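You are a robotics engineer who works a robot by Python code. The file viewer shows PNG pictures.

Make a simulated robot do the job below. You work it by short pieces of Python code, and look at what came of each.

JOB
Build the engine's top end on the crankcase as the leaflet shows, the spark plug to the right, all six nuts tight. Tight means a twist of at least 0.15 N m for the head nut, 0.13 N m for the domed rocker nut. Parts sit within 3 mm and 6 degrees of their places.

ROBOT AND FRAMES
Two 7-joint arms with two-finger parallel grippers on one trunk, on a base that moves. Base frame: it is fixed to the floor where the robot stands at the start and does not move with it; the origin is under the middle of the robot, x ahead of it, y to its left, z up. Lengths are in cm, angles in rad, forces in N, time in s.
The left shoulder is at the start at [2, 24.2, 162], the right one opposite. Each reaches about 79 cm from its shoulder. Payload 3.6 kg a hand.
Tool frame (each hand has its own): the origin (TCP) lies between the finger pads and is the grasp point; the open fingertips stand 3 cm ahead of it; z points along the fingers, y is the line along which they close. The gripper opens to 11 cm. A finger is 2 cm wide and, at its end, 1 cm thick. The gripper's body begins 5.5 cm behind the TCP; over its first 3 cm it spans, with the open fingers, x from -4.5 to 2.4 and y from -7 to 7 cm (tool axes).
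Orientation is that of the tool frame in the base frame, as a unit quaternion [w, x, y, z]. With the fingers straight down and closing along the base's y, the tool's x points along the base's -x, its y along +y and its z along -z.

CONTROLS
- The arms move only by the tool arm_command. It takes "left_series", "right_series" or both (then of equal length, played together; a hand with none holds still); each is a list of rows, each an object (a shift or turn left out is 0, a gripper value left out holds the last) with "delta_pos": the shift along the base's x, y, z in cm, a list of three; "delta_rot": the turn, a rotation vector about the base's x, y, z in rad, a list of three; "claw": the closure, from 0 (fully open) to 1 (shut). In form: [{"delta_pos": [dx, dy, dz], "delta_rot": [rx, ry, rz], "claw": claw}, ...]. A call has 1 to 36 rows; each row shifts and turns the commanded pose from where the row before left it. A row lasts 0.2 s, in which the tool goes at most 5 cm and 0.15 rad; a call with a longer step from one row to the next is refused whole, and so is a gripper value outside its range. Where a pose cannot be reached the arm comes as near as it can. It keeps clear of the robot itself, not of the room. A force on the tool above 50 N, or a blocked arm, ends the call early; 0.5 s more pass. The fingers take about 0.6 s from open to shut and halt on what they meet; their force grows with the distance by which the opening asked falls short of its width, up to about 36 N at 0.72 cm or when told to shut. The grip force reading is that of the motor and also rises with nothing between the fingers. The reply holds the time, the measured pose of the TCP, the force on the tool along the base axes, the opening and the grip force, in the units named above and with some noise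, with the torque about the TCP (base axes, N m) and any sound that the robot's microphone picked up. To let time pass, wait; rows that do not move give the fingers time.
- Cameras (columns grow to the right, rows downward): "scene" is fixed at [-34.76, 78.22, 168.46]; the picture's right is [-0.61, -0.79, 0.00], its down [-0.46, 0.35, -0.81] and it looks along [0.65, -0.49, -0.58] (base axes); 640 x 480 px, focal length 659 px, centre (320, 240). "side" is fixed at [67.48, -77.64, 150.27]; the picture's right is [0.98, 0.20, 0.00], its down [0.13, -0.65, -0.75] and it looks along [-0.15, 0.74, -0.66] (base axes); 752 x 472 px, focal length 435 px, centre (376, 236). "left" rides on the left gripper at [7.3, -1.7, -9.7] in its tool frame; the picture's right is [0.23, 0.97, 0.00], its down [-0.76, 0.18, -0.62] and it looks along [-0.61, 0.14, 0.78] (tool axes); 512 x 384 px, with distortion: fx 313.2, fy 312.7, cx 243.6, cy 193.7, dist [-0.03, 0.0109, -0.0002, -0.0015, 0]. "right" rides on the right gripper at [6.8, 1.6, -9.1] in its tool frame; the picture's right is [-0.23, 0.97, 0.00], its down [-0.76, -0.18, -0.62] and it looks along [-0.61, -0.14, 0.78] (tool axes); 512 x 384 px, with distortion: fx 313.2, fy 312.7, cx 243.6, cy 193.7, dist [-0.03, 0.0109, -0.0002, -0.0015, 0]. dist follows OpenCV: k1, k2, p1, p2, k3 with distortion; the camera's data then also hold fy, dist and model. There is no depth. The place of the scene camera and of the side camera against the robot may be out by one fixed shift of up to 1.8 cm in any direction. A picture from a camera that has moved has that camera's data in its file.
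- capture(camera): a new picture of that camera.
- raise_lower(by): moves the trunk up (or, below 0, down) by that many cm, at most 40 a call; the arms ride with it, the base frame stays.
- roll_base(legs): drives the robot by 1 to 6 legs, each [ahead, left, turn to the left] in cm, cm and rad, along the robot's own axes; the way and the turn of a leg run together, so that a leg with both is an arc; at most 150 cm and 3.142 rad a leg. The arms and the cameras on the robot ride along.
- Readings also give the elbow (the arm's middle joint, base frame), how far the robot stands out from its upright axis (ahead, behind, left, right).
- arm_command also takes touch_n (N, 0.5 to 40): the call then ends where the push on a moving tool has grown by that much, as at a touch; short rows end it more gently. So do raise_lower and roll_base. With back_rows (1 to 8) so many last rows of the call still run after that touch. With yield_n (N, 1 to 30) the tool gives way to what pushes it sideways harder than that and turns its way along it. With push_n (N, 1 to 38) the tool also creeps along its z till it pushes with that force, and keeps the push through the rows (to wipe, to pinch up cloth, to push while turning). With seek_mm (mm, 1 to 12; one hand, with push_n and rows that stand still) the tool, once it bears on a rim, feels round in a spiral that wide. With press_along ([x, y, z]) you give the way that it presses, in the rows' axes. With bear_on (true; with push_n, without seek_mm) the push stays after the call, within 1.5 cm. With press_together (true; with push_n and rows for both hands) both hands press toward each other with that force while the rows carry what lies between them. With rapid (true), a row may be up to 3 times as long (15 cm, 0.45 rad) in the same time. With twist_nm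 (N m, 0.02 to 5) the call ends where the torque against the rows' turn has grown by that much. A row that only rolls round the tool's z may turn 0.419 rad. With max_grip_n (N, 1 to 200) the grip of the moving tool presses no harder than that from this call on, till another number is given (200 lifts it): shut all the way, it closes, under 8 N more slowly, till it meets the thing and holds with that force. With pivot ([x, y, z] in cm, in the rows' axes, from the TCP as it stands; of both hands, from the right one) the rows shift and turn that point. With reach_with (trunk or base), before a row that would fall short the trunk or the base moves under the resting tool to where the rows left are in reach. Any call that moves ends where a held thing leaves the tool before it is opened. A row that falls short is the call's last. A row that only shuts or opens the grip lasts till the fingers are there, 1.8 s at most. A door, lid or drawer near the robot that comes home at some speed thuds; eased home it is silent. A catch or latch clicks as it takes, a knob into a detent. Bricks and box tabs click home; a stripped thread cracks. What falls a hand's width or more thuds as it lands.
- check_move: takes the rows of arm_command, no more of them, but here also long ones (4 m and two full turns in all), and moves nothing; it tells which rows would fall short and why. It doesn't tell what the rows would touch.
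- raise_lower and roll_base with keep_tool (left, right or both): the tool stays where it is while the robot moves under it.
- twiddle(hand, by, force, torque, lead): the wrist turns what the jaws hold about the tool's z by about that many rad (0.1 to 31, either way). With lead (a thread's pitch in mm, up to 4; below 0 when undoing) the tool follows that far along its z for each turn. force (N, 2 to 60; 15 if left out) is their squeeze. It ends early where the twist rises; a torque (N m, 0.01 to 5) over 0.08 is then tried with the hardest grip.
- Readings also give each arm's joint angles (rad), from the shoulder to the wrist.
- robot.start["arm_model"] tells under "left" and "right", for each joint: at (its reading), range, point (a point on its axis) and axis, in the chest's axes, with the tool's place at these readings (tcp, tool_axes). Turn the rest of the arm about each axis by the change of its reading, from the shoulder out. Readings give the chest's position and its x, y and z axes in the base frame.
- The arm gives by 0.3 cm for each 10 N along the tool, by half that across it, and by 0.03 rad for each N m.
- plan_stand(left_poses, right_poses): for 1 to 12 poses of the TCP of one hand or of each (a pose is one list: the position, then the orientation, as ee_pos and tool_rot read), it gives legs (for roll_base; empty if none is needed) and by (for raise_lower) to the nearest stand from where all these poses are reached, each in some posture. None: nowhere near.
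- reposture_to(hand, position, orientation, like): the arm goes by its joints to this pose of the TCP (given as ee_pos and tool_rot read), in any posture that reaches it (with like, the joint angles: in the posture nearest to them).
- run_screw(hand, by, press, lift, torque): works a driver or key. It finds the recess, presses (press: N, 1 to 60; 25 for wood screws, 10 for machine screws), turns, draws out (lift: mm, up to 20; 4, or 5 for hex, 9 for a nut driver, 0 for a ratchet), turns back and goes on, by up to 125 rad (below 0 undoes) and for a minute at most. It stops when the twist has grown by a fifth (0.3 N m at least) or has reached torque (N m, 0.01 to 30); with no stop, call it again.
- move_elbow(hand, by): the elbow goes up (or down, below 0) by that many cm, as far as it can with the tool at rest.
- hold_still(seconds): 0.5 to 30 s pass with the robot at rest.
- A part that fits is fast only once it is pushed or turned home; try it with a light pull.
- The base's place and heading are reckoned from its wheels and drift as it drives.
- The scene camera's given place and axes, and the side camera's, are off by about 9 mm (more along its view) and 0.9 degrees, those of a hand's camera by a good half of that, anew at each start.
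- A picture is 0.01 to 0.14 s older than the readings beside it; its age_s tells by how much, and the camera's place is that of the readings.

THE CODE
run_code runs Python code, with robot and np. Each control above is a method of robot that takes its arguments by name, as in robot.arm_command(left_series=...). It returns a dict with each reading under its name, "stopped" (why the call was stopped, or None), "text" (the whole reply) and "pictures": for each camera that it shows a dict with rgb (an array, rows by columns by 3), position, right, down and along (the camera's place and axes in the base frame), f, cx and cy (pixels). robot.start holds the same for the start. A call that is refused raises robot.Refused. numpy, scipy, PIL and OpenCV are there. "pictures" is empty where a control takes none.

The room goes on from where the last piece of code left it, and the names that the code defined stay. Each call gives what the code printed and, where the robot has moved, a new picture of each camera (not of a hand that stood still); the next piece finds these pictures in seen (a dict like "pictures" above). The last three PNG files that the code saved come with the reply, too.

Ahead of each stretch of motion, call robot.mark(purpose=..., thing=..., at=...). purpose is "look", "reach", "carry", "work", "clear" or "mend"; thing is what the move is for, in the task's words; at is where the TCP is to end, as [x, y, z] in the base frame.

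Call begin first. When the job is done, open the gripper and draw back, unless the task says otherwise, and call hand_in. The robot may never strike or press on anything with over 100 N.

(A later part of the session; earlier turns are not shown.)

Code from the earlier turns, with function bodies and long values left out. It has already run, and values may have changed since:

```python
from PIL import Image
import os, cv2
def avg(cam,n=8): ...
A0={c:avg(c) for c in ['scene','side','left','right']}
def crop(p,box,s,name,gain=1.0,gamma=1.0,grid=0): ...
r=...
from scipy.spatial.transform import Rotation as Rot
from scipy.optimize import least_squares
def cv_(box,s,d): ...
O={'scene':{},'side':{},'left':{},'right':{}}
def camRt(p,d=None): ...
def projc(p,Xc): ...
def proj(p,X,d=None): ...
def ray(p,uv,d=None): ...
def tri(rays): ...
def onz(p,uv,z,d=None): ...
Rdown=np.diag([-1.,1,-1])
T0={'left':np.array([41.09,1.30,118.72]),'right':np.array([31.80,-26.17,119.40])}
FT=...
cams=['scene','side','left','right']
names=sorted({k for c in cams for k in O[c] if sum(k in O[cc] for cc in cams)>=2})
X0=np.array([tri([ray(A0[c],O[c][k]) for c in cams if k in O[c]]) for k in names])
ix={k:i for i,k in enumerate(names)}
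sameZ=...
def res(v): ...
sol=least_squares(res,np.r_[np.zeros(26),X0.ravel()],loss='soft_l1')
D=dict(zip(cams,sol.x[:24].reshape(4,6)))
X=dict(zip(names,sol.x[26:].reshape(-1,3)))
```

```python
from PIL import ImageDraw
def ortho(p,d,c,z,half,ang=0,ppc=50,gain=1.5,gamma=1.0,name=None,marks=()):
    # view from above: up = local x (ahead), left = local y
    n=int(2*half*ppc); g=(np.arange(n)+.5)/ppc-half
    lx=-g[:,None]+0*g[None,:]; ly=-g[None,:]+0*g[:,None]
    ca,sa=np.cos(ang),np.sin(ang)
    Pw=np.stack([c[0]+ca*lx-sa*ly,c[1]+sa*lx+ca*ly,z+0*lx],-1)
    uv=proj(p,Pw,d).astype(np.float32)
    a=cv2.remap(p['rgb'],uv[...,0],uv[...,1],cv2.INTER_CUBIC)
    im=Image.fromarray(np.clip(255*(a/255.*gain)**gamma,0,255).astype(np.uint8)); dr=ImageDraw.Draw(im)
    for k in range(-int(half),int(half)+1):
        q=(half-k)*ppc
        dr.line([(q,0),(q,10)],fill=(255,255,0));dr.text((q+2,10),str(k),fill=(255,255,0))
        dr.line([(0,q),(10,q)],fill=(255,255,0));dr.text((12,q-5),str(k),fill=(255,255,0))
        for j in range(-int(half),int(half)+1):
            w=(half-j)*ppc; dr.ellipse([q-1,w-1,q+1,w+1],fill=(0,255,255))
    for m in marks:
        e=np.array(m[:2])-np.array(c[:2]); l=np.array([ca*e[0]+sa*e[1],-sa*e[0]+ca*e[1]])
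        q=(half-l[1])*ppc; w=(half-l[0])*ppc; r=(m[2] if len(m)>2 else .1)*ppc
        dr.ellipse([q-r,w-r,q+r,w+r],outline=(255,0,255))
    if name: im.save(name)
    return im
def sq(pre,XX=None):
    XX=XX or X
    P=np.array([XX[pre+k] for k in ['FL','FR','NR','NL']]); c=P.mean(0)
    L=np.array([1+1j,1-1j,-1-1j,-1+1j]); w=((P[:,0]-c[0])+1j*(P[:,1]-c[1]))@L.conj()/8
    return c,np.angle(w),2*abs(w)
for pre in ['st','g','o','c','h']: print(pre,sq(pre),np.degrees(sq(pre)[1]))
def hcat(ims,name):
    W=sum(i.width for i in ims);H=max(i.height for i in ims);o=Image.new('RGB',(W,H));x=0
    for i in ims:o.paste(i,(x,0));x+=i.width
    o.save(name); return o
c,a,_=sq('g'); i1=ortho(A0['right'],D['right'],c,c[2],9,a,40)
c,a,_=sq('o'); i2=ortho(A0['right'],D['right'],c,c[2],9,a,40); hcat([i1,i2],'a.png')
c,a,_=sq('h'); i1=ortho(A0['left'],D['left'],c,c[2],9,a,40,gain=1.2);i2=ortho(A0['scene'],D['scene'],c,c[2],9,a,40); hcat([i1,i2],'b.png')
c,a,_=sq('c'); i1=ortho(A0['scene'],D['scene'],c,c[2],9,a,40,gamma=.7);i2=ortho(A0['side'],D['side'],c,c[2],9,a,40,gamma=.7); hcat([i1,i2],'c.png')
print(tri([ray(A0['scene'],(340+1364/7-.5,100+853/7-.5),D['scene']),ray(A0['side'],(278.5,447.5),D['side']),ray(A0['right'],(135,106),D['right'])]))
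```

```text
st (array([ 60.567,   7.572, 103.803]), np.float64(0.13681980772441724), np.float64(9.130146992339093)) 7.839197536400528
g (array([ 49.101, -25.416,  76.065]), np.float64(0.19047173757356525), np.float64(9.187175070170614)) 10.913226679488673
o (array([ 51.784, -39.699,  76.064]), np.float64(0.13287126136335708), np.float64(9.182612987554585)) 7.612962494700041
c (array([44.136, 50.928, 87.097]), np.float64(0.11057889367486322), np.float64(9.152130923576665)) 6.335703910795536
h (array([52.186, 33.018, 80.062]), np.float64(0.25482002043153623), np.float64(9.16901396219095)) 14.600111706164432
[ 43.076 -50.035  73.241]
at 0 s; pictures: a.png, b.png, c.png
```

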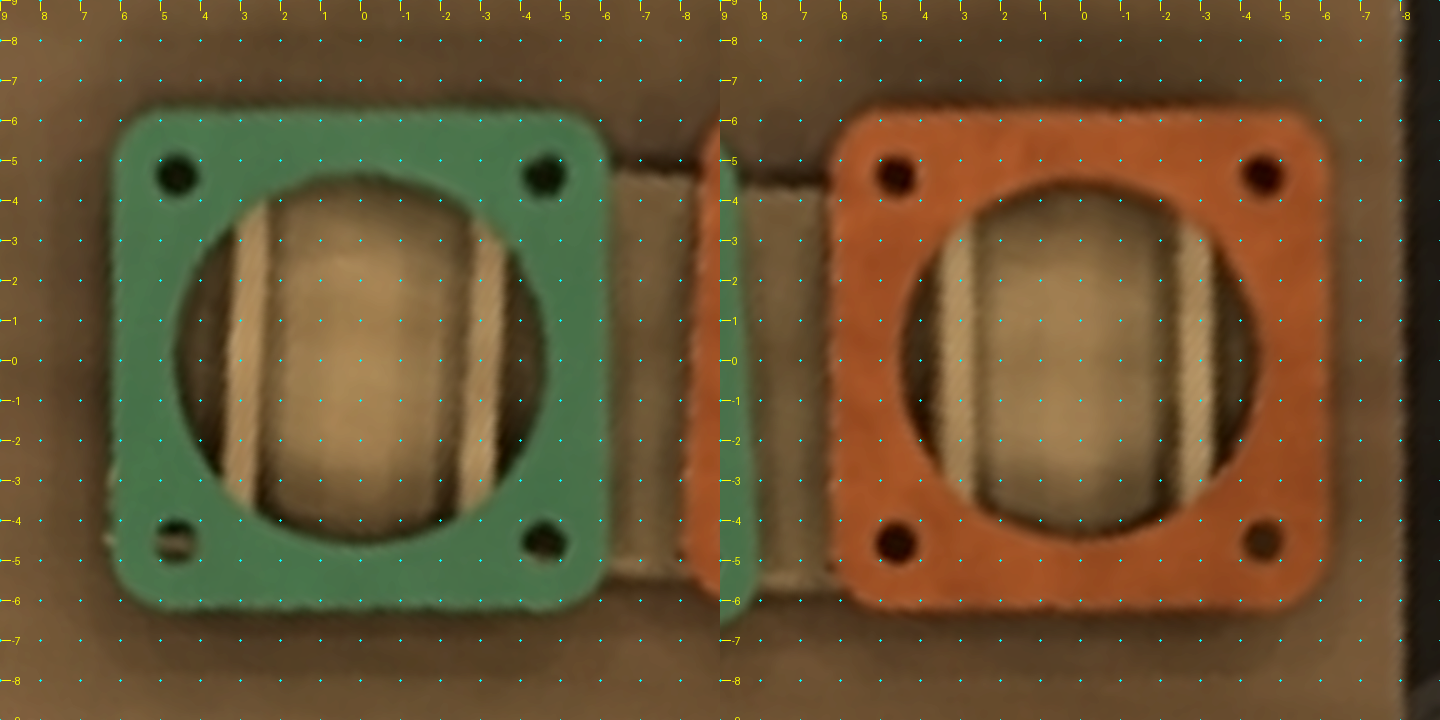

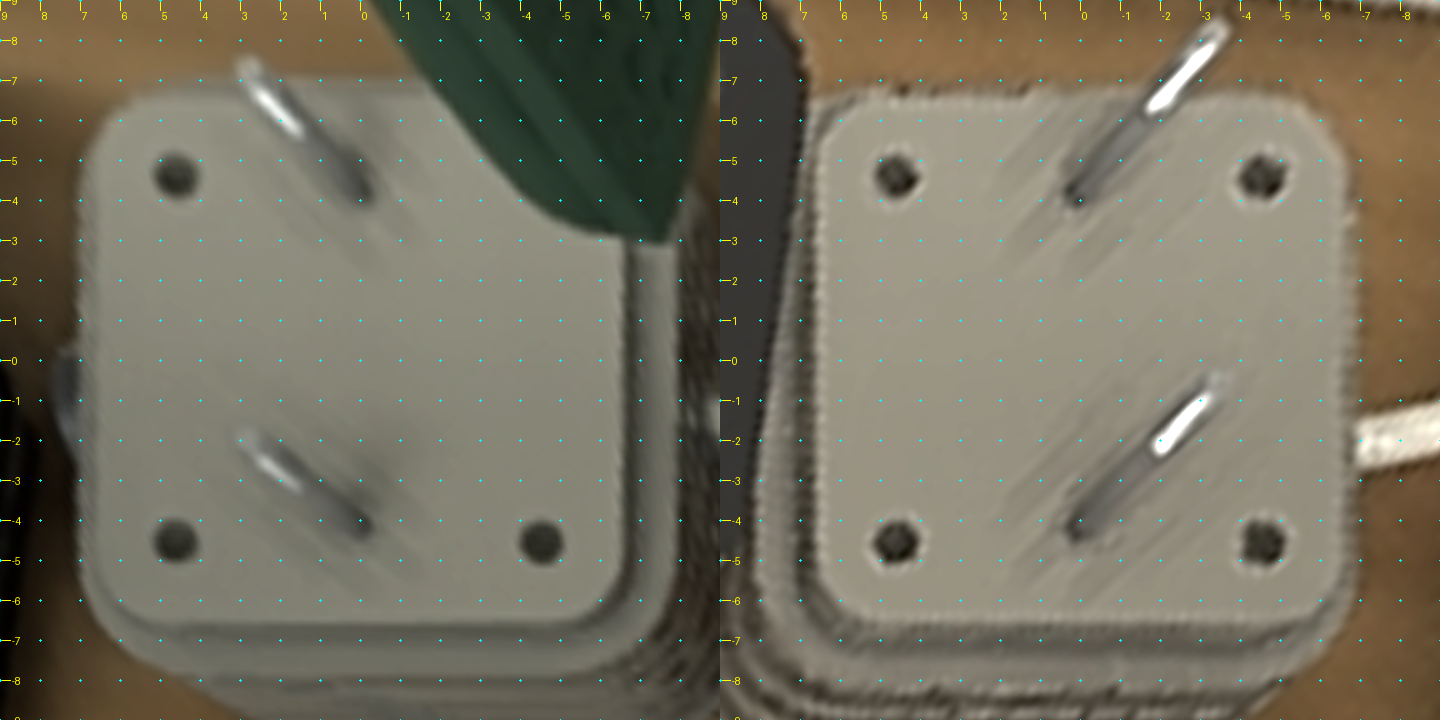

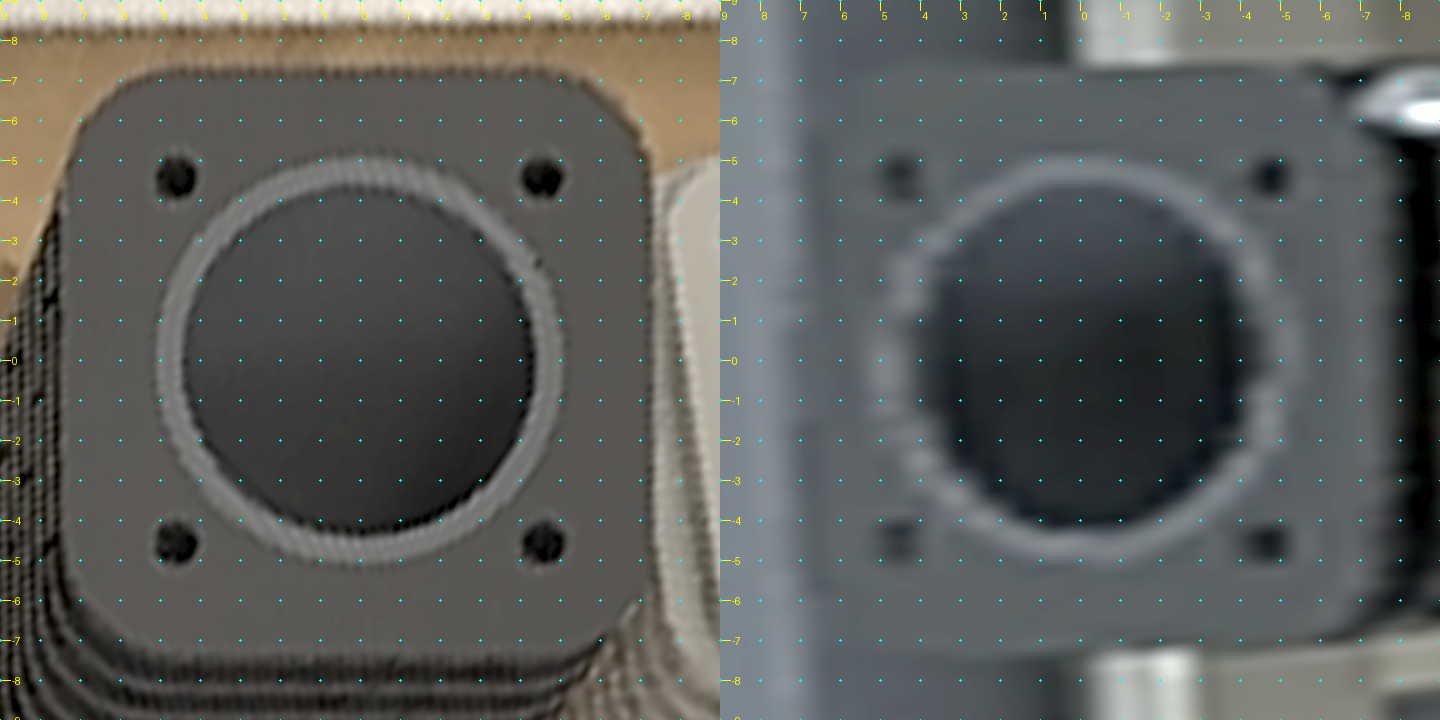

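```python
def overlay(p,d,curves,box,s,name=None,gain=1.5,gamma=1.0,grid=0):
    im=crop(p,box,s,None,gain,gamma,grid); dr=ImageDraw.Draw(im)
    cols=[(255,0,255),(0,255,255),(255,255,0),(0,255,0),(255,80,0),(80,120,255)]
    for i,cv in enumerate(curves):
        uv=(proj(p,np.atleast_2d(cv),d)+.5-np.array(box[:2]))*s
        if len(uv)==1: dr.ellipse([uv[0,0]-2,uv[0,1]-2,uv[0,0]+2,uv[0,1]+2],outline=cols[i%6])
        else: dr.line([tuple(q) for q in uv],fill=cols[i%6])
    if name: im.save(name)
    return im
def circ(c,r,z=None,n=48):
    t=np.linspace(0,2*np.pi,n+1); return np.stack([c[0]+r*np.cos(t),c[1]+r*np.sin(t),0*t+(c[2] if z is None else z)],1)
C,AN,_=sq('st')
def W(u,v,z): return np.array([C[0]+u*np.cos(AN)-v*np.sin(AN),C[1]+u*np.sin(AN)+v*np.cos(AN),z])
def U(P):
    e=np.array(P[:2])-C[:2]; return np.array([e[0]*np.cos(AN)+e[1]*np.sin(AN),-e[0]*np.sin(AN)+e[1]*np.cos(AN),P[2]])
def rect(u0,u1,v0,v1,z): return np.array([W(u0,v0,z),W(u1,v0,z),W(u1,v1,z),W(u0,v1,z),W(u0,v0,z)])
for k in names: print(k,U(X[k]),end='; ')
cvs=[circ(C,4.2,82.9),circ(C,4.2,89),circ(C,3.2,90.5),rect(-6.25,6.25,-6.25,6.25,82.9)]
hcat([overlay(A0['scene'],D['scene'],cvs,(260,185,370,290),6),overlay(A0['side'],D['side'],cvs,(385,165,460,245),8)],'a.png')
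overlay(A0['left'],D['left'],cvs,(190,90,320,220),6,'b.png',gain=1.2)
overlay(A0['side'],D['side'],[circ((0,0),r,z) for r,z in [(27,15),(20,40),(15,74),(12,90),(8,110)]]+[np.array([W(-25.2,-55,74.06),W(-25.2,60,74.06)])],(80,30,380,460),2.5,'c.png')
def quat(R): q=Rot.from_matrix(R).as_quat(); return [q[3],q[0],q[1],q[2]]
def Rz(a): return Rot.from_rotvec([0,0,a]).as_matrix()
def pose(p,R): return [float(x) for x in list(p)+list(quat(R))]
print()
for nm,kw in [('rockerR',dict(right_poses=[pose([90,5.4,78.5],Rz(AN+np.pi/2)@Rdown)])),('rockerL',dict(left_poses=[pose([90,5.4,78.5],Rz(AN-np.pi/2)@Rdown)])),('gask',dict(right_poses=[pose([49,-25,78],Rz(AN+np.pi/2)@Rdown),pose([60.6,7.6,110],Rz(AN+np.pi/2)@Rdown)]))]:
    try:
        r=robot.plan_stand(**kw); print(nm,r['text'])
    except Exception as e: print(nm,e)
```

```text
bFL [ 8.936  9.885 75.152]; bNL [-13.46    9.911  75.144]; bNR [-13.566  -9.998  75.154]; bkL [16.493 -8.875 78.822]; bkR [ 17.411 -13.162  78.826]; cFL [-5.662 49.65  87.096]; cFR [-5.918 40.514 87.096]; cNL [-14.806  49.883  87.098]; cNR [-15.07   40.721  87.098]; d1 [  2.42  -45.174  77.068]; d2 [  1.323 -48.189  77.071]; gFL [-11.524 -26.289  76.061]; gFR [-11.025 -35.447  76.06 ]; gNL [-20.681 -26.76   76.069]; gNR [-20.199 -35.966  76.068]; hFL [-0.814 31.447 80.06 ]; hFR [ 0.266 22.341 80.062]; hNL [-9.925 30.353 80.064]; hNR [-8.853 21.268 80.062]; hbF [-0.624 26.932 80.091]; hbN [-8.957 25.946 80.139]; hsF [-0.677 26.79  84.417]; hsN [-9.03  25.893 84.331]; n1 [  4.616 -33.357  76.674]; n2 [  0.018 -35.194  76.667]; n3 [  0.013 -38.402  76.675]; n4 [  1.928 -42.202  76.672]; oFL [-10.555 -41.061  76.06 ]; oFR [-10.583 -50.264  76.065]; oNL [-19.731 -40.994  76.065]; oNR [-19.722 -50.205  76.065]; pkFL [-8.651  4.886 81.543]; pkFR [-8.654 -4.877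 81.536]; pkNL [-13.63    4.881  81.521]; pkNR [-13.676  -4.862  81.527]; rk1 [28.922 -6.214 76.927]; rk2 [28.941  2.223 76.96 ]; rod1 [ 12.027 -42.59   94.517]; rod2 [ 12.016 -47.539  94.513]; sbNL [-4.518  4.606 82.889]; sbNR [-4.561 -4.601 82.891]; se1 [  6.541 -42.173  75.409]; se2 [  6.249 -48.518  75.382]; stFL [  4.553   4.589 103.8  ]; stFR [  4.551  -4.568 103.799]; stNL [ -4.531   4.567 103.81 ]; stNR [ -4.573  -4.589 103.803]; tp1 [  7.771 -34.777  77.622]; tp2 [  7.481 -37.616  77.604]; trNL [ -2.63  -30.023  74.743]; trNR [ -2.589 -49.987  74.736]; tu1 [ 12.153 -32.516  92.791]; 
rockerR legs: [[22.5, 15.0, 0.0], [0.0, 0.0, 0.524]]
by: -50.0
rockerL legs: [[30.0, -15.0, 0.0], [0.0, 0.0, -0.262]]
by: -50.0
gask legs: [[15.0, 7.5, 0.0]]
by: -40.0
at 0 s; pictures: scene, side, a.png, b.png, c.png
```

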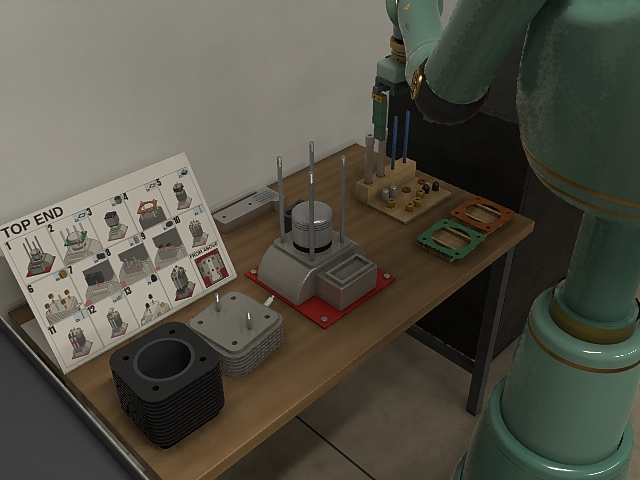

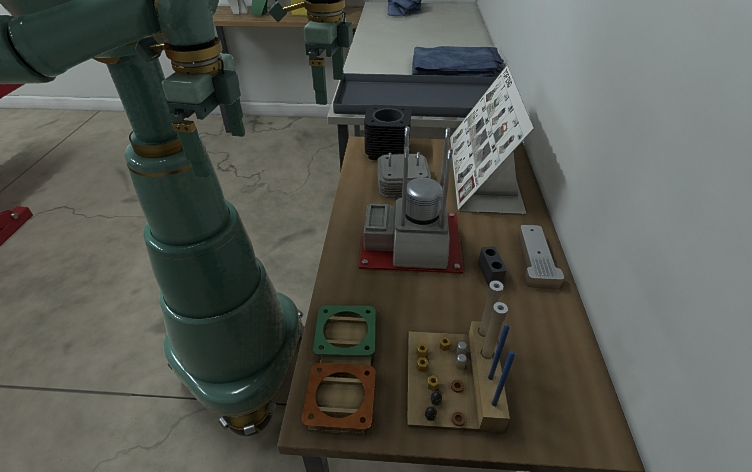

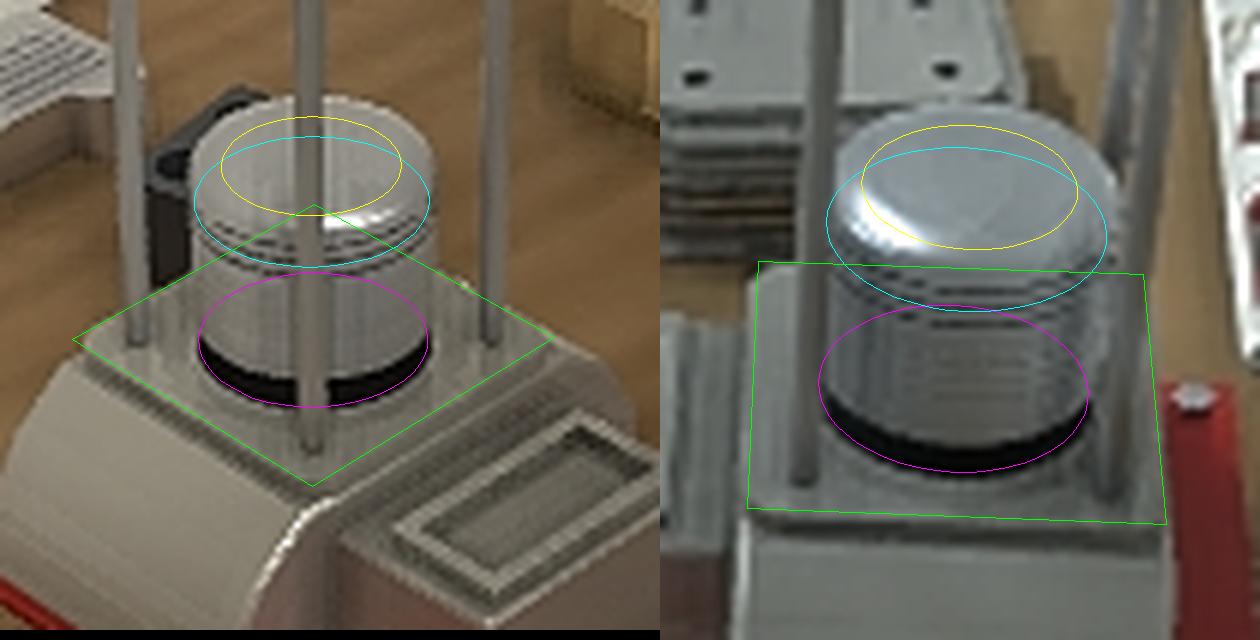

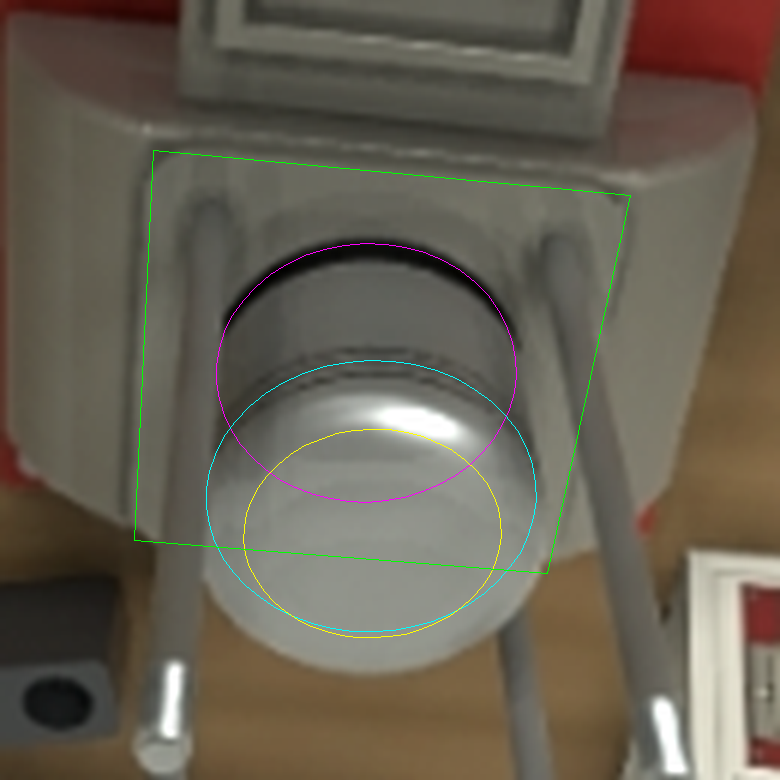

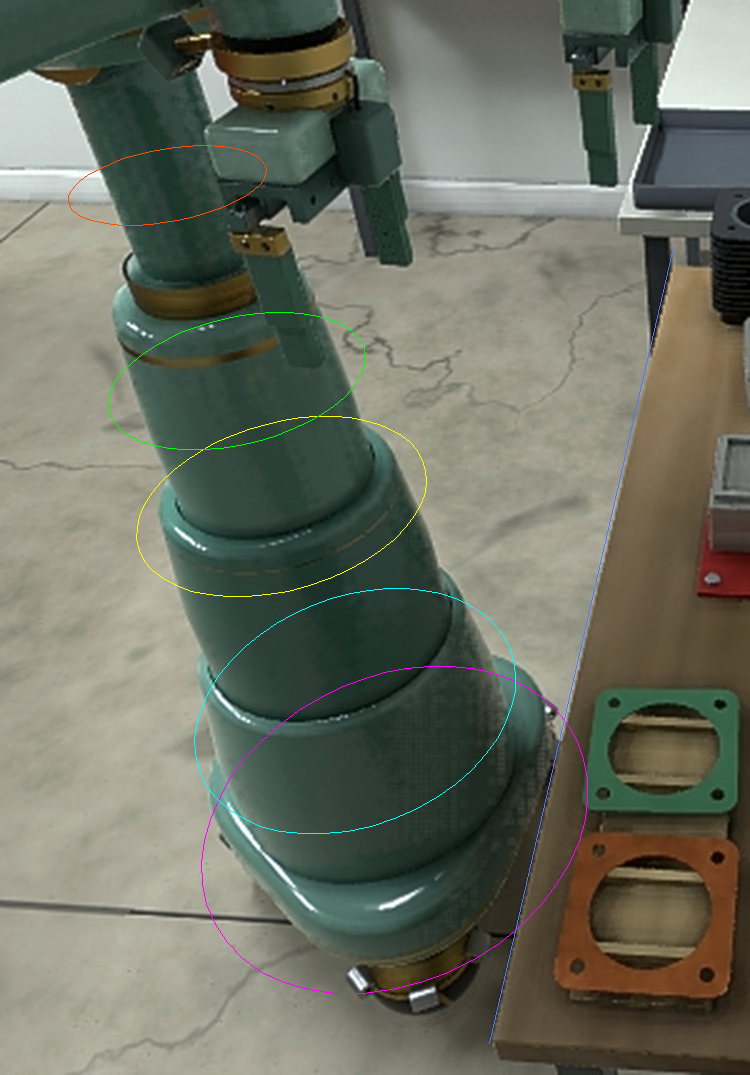

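```python
def planeview(p,d,o,ex,ey,xr,yr,ppc=60,gain=1.8,gamma=.9):
    xs=np.arange(xr[0],xr[1],1/ppc); ys=np.arange(yr[0],yr[1],1/ppc)
    Pw=np.array(o)+xs[None,:,None]*np.array(ex)+ys[:,None,None]*np.array(ey)
    uv=proj(p,Pw,d).astype(np.float32); a=cv2.remap(p['rgb'],uv[...,0],uv[...,1],cv2.INTER_CUBIC)
    im=Image.fromarray(np.clip(255*(a/255.*gain)**gamma,0,255).astype(np.uint8)); dr=ImageDraw.Draw(im)
    for i in range(int(np.ceil(xr[0])),int(xr[1])+1):
        dr.text(((i-xr[0])*ppc+2,2),str(i),fill=(255,255,0))
        for j in range(int(np.ceil(yr[0])),int(yr[1])+1):
            q,w=(i-xr[0])*ppc,(j-yr[0])*ppc; dr.ellipse([q-1,w-1,q+1,w+1],fill=(255,0,255))
    for j in range(int(np.ceil(yr[0])),int(yr[1])+1): dr.text((2,(j-yr[0])*ppc),str(j),fill=(255,255,0))
    return im
ims=[planeview(A0[c],D[c],T0[c]+Rdown@[1,0,0],Rdown@[0,1,0],Rdown@[0,0,1],xr,(-6,4)) for c,xr in [('right',(3.5,9.5)),('right',(-9.5,-3.5)),('left',(3.5,9.5)),('left',(-9.5,-3.5))]]
hcat(ims,'a.png')
ims=[planeview(A0['side'],D['side'],T0[c]+Rdown@[0,y,0],Rdown@[-1,0,0],Rdown@[0,0,1],(-11,7),(-19,4),ppc=36,gain=1.6) for c,y in [('right',0),('left',0)]]
hcat(ims,'b.png')
hcat([ortho(A0[c],D[c],W(-15.5,-38,0),74.66,16,AN,22,gain=2) for c in ['right','scene']],'c.png')
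```

```text
at 0 s; pictures: a.png, b.png, c.png
```

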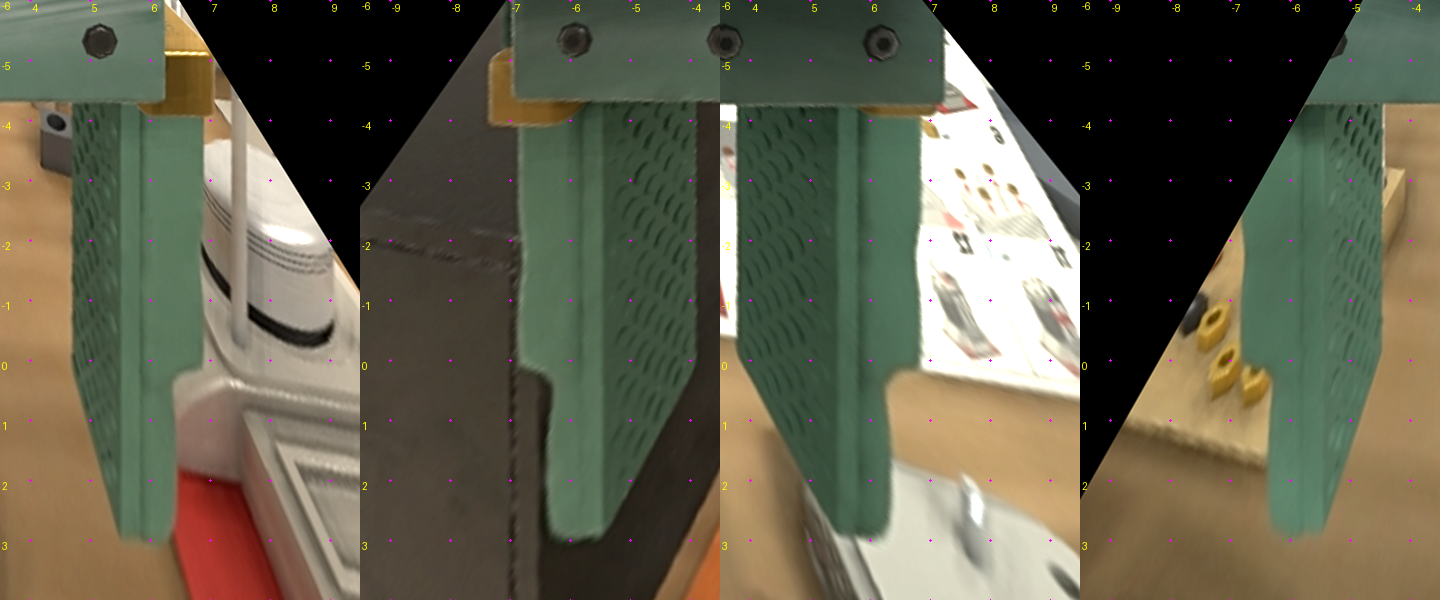

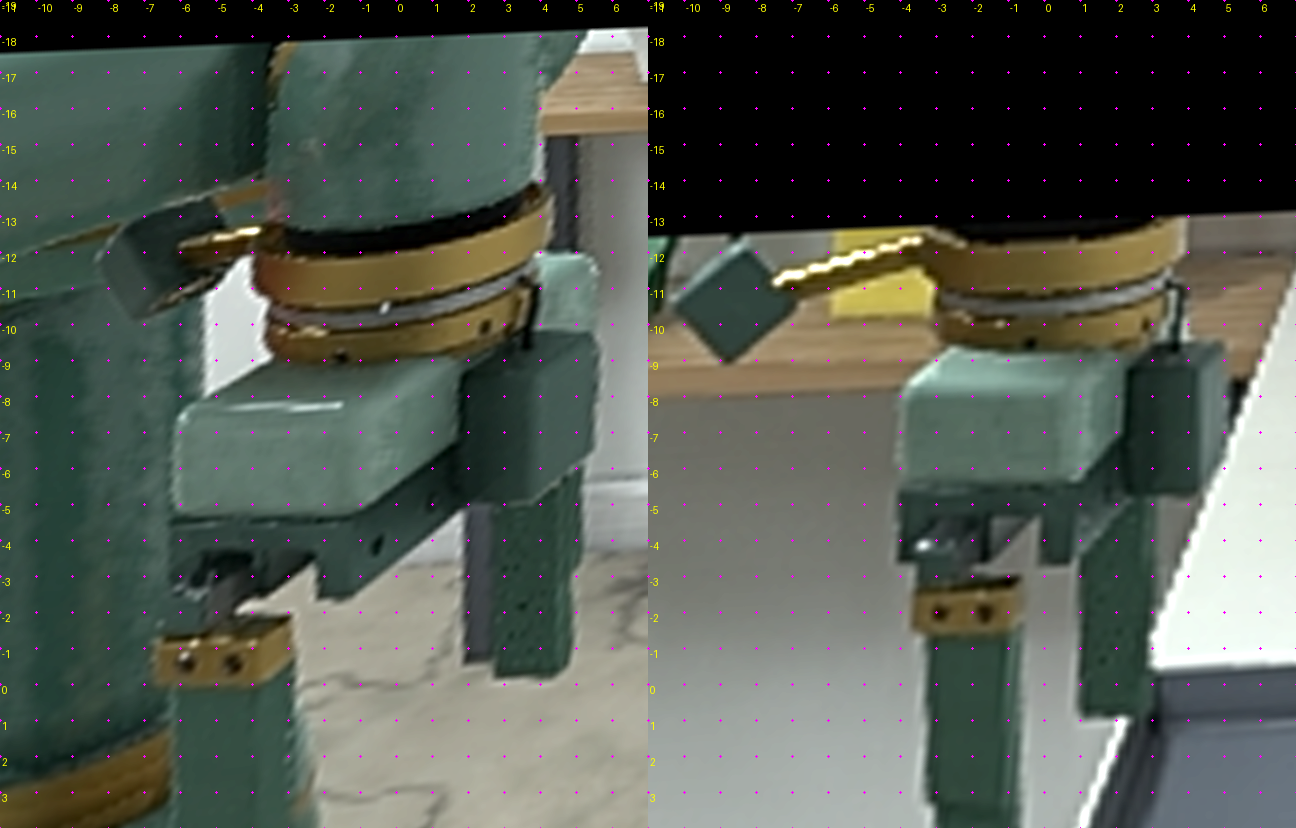

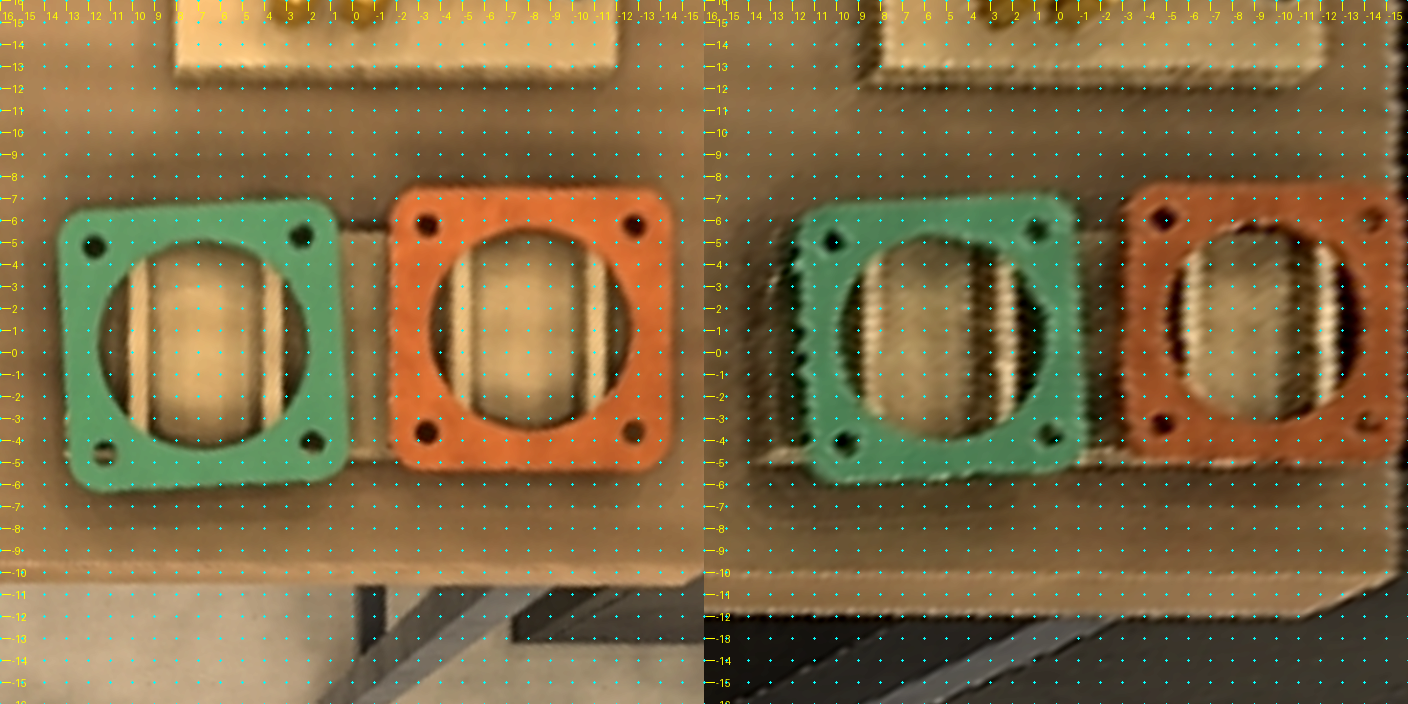

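```python
AM=robot.start['arm_model']
def fk(h,q,pts=False):
    m=AM[h]; R=np.eye(3); t=np.zeros(3); P=[]
    for i in range(7):
        a=np.array(m['axis'][i]); a=a/np.linalg.norm(a); p=np.array(m['point'][i])
        P.append(R@p+t)
        Ri=Rot.from_rotvec(a*(q[i]-m['at'][i])).as_matrix()
        t=R@(p-Ri@p)+t; R=R@Ri
    out=(R@np.array(m['tcp'])+t, R@np.array(m['tool_axes']).T)
    return out+(np.array(P),) if pts else out
def ik(h,p,R,q0,wq=0.02,marg=.08):
    rg=np.array(AM[h]['range']); lo,hi=rg[:,0]+marg,rg[:,1]-marg
    def f(q):
        a,b=fk(h,q); return np.r_[a-p,20*Rot.from_matrix(b@R.T).as_rotvec(),wq*(q-q0)]
    s=least_squares(f,np.clip(q0,lo+1e-3,hi-1e-3),bounds=(lo,hi),max_nfev=60)
    return s.x,np.linalg.norm(s.fun[:6])
def Ry(a): return Rot.from_rotvec([0,a,0]).as_matrix()
def Rx(a): return Rot.from_rotvec([a,0,0]).as_matrix()
RH=np.array([[0,0,1.],[1,0,0],[0,1,0]])  # columns x=+v,y=+Z,z=+u
dg=np.radians
def Rv(yaw=0,lean=0): return Rz(yaw)@Ry(-lean)@Rdown   # lean>0: fingers point ahead, hand back to the robot
print(Rv(0,dg(20))[:,2])
KP={'right':[('gpick',(-23.9,-31.6,76.2),RH),('gpre',(-28,-31.6,76.2),RH),('opick',(-23.2,-45.6,76.2),RH),('gpl_hi',(0,-8.05,107),Rz(np.pi/2)@RH),('gpl_lo',(0,-8.05,84),Rz(np.pi/2)@RH),
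 ('nutp',(2,-42,78),Rv()),('nutFL',(4.6,4.6,106),Rv()),('nutNR',(-4.6,-4.6,109),Rv()),('blkp',(17,-11,79),Rv(dg(12),dg(20))),('blk',(-11.15,0,86),Rv(0,dg(20))),('seal',(6.4,-48.5,77.8),Rv(0,dg(20))),('rodp',(12,-47.5,96),Rv(0,dg(20))),('rodhi',(-11.15,2.2,124),Rv(0,dg(20))),('rockp',(28.9,-5,78),Rv(dg(90),0)),('rockp2',(28.9,-5,78),Rx(dg(30))@Rv(dg(90),0)),('rock',(-3,0,112),Rv())],
 'left':[('barp',(-10.4,51,87),Rv()),('barhi',(0,5.85,119),Rv()),('barlo',(0,5.85,96),Rv()),('headp',(-4.8,26.4,83.3),Rv(dg(-90))),('headhi',(0,0,115),Rv(dg(-90))),('headlo',(0,0,105.6),Rv(dg(-90)))]}
def reach(h,st):
    u,v,th,zs=st; out=[]
    for nm,p,R in KP[h]:
        pc=Rz(-th)@(np.array(p,float)-[u,v,zs]); Rc=Rz(-th)@R
        wr=pc-19*Rc[:,2]; sh=np.array([1.95,24.2 if h=='left' else -24.2,0])
        out.append('%s %.0f'%(nm,np.linalg.norm(wr-sh)))
    return ', '.join(out)
q=np.array(AM['right']['at']); 
for e in [0.04,0.3,0.6,1.0,2.0,2.5]:
    q[3]=e; P=fk('right',q,True)[2]; print(e,np.linalg.norm(P[5]-P[1]))
for st in [(-42,0,0,128),(-42,-3,dg(15),126),(-41,0,dg(30),124)]:
    print(st); print(reach('right',st)); print(reach('left',st))
print(U([0,0,0]))
```

```text
[ 0.342  0.    -0.94 ]
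0.04 60.10845610803653
0.3 60.20282479575046
0.6 59.05198691062915
1.0 55.46693023660787
2.0 37.38331295997376
2.5 24.561828150813326
(-42, 0, 0, 128)
gpick 52, gpre 53, opick 56, gpl_hi 45, gpl_lo 60, nutp 55, nutFL 53, nutNR 41, blkp 61, blk 41, seal 57, rodp 53, rodhi 37, rockp 78, rockp2 77, rock 44
barp 46, barhi 45, barlo 46, headp 44, headhi 47, headlo 47
(-42, -3, np.float64(0.2617993877991494), 126)
gpick 51, gpre 52, opick 54, gpl_hi 39, gpl_lo 54, nutp 49, nutFL 49, nutNR 36, blkp 55, blk 38, seal 51, rodp 47, rodhi 36, rockp 72, rockp2 71, rock 41
barp 51, barhi 50, barlo 50, headp 48, headhi 51, headlo 51
(-41, 0, np.float64(0.5235987755982988), 124)
gpick 52, gpre 53, opick 56, gpl_hi 33, gpl_lo 49, nutp 45, nutFL 40, nutNR 28, blkp 47, blk 30, seal 48, rodp 44, rodhi 30, rockp 64, rockp2 64, rock 32
barp 53, barhi 56, barlo 55, headp 52, headhi 57, headlo 56
[-61.033   0.76    0.   ]
at 0 s; pictures: none, as the robot has not moved
```

```python
from scipy.spatial.transform import Slerp
def simpath(h,st,keys,q0,n=8,verbose=True):
    u,v,th,zs=st; q=np.array(q0,float); rg=np.array(AM[h]['range']); mid=rg.mean(1)
    for (n0,p0,R0),(n1,p1,R1) in zip(keys[:-1],keys[1:]):
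        sl=Slerp([0,1],Rot.from_matrix([R0,R1])); worst=0; mm=9
        for s in np.linspace(0,1,n+1)[1:]:
            p=np.array(p0)*(1-s)+np.array(p1)*s; R=sl(s).as_matrix()
            q,e=ik(h,Rz(-th)@(p-[u,v,zs]),Rz(-th)@R,q,wq=.05); worst=max(worst,e); mm=min(mm,np.min(np.minimum(q-rg[:,0],rg[:,1]-q)))
        P=fk(h,q,True)[2]; el=Rz(th)@P[3]+[u,v,zs]
        if verbose: print('%-8s err %.2f marg %.2f'%(n1,worst,mm),np.round(q,2),np.round(el))
    return q
st=(-42,-3,dg(15),126)
RH2=RH@Rz(np.pi)
for RR in (RH,RH2):
    print()
    keys=[('s',(-4.5,-20.1,83.4),Rv(dg(15))),('gpre',(-28,-31.6,76.2),RR),('gpick',(-23.9,-31.6,76.2),RR),('up',(-22,-31.6,84),RR),('hi',(0,-8.05,107),Rz(np.pi/2)@RR),('lo',(0,-8.05,84),Rz(np.pi/2)@RR),('out',(0,-14,86),Rz(np.pi/2)@RR),('opre',(-27,-45.6,76.2),RR),('opick',(-23.2,-45.6,76.2),RR),('hi',(0,-8.05,107),Rz(np.pi/2)@RR),('out',(0,-14,98),Rz(np.pi/2)@RR),('nut',(2,-40,79),Rv()),('nutFL',(4.6,4.6,108),Rv())]
    simpath('right',st,keys,AM['right']['at'])
keys=[('s',(-2.7,8.9,82.7),Rv(dg(15))),('s2',(-2.7,8.9,118.7),Rv(dg(15)))]+[(a,b,c) for a,b,c in KP['left']]
simpath('left',st,keys,AM['left']['at'])
# the dark cabinet at the right
cab=tri([ray(A0['right'],(168,77),D['right']),ray(A0['scene'],(640,190),D['scene'])])
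for z in (70,80,90): print(z,U(onz(A0['right'],(168,77),z,D['right'])),U(onz(A0['right'],(0,145),z,D['right'])))
crop(A0['scene'],(380,0,640,480),2.5,'a.png',gain=2.5,gamma=.7,grid=20); crop(A0['right'],(0,0,260,300),4,'b.png',gain=2.5,gamma=.7,grid=20)
```

```text
gpre     err 0.00 marg 0.14 [-0.85  0.26 -0.31  1.27  0.23  1.56  0.81] [-52. -38. 104.]
gpick    err 0.00 marg 0.31 [-0.8   0.29 -0.3   1.32  0.31  1.44  0.83] [-51. -39. 103.]
up       err 0.00 marg 0.14 [-1.01  0.36 -0.22  1.75  0.47  1.23  0.74] [-54. -42. 108.]
hi       err 0.00 marg 0.14 [ 0.73  1.15 -1.19  1.94 -0.22  0.68  2.5 ] [-16. -49. 115.]
lo       err 0.00 marg 0.58 [ 0.49  0.7  -1.24  1.12 -0.38  1.19  1.95] [-17. -40. 104.]
out      err 0.00 marg 1.05 [ 0.46  0.85 -1.23  1.19 -0.38  1.28  1.93] [-18. -44. 106.]
opre     err 0.00 marg 0.39 [-0.76  0.61 -0.57  1.04  0.48  1.87  0.87] [-45. -46. 105.]
opick    err 0.00 marg 0.40 [-0.72  0.65 -0.57  1.1   0.56  1.77  0.89] [-44. -47. 105.]
hi       err 0.00 marg 0.35 [ 0.72  1.15 -1.18  1.94 -0.23  0.68  2.5 ] [-16. -49. 115.]
out      err 0.00 marg 0.55 [ 0.53  1.13 -1.17  1.67 -0.26  1.    2.18] [-18. -50. 113.]
nut      err 4.49 marg 0.08 [ 1.4   1.05 -2.49  1.26 -1.05  0.69  2.92] [-11. -47. 121.]
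nutFL    err 12.41 marg 0.08 [ 1.55 -0.32 -1.26  0.16 -2.78  2.43  2.92] [ -9.  -6. 126.]

gpre     err 0.00 marg 0.31 [-0.48  0.62 -1.21  1.27 -0.96 -2.2   1.79] [-41. -44. 102.]
gpick    err 0.00 marg 0.67 [-0.4   0.67 -1.23  1.32 -0.94 -2.13  1.72] [-38. -45. 102.]
up       err 0.00 marg 0.71 [-0.44  0.89 -1.25  1.75 -0.91 -2.15  1.53] [-36. -50. 106.]
hi       err 0.00 marg 0.23 [ 1.15  1.17 -1.71  1.94 -2.63 -0.71  2.53] [-14. -49. 120.]
lo       err 0.00 marg 0.26 [ 0.71  0.72 -1.68  1.12 -2.46 -1.22  2.4 ] [-13. -39. 107.]
out      err 0.00 marg 0.40 [ 0.72  0.87 -1.69  1.19 -2.46 -1.31  2.45] [-14. -43. 109.]
opre     err 0.00 marg 0.54 [-0.61  0.73 -0.98  1.04 -1.04 -2.12  2.13] [-41. -48. 105.]
opick    err 0.00 marg 0.55 [-0.54  0.79 -1.01  1.1  -1.03 -2.04  2.06] [-39. -48. 105.]
hi       err 0.00 marg 0.08 [ 0.98  1.18 -1.49  1.94 -2.78 -0.69  2.65] [-15. -49. 118.]
out      err 0.00 marg 0.09 [ 0.79  1.16 -1.51  1.67 -2.67 -1.01  2.57] [-16. -49. 115.]
nut      err 0.00 marg 0.47 [ 0.85  1.22 -1.6   1.51  1.59 -1.01  0.91] [-17. -51. 117.]
nutFL    err 0.00 marg 0.64 [ 1.61  0.28 -1.6   1.44  2.22 -1.9   2.03] [ -3. -23. 127.]
s2       err 9.86 marg 0.08 [ 1.56  0.17 -1.18  1.56  2.59 -2.57  2.42] [-17.  32. 127.]
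barp     err 0.00 marg 0.08 [ 0.44  0.57 -0.09  1.32  1.32 -2.18  0.44] [-37.  40. 103.]
barhi    err 0.00 marg 0.29 [ 1.59  0.05 -1.19  1.37  2.52 -2.53  2.06] [-16.  28. 128.]
barlo    err 0.00 marg 0.34 [ 0.96  0.02 -1.09  1.38  1.71 -2.32  1.71] [-20.  26. 109.]
headp    err 0.00 marg 0.48 [ 0.65  0.48 -0.94  1.48  1.4  -1.91 -0.48] [-31.  38. 104.]
headhi   err 0.00 marg 0.30 [ 1.53 -0.1  -1.25  1.29  2.34 -2.39  0.43] [-15.  23. 126.]
headlo   err 0.00 marg 0.31 [ 1.29 -0.09 -1.25  1.33  2.05 -2.3   0.33] [-16.  23. 118.]
70 [-27.607 -46.927  70.   ] [-27.67  -88.846  70.   ]
80 [-29.819 -43.542  80.   ] [-29.871 -78.449  80.   ]
90 [-32.031 -40.156  90.   ] [-32.073 -68.053  90.   ]
at 0 s; pictures: a.png, b.png
```

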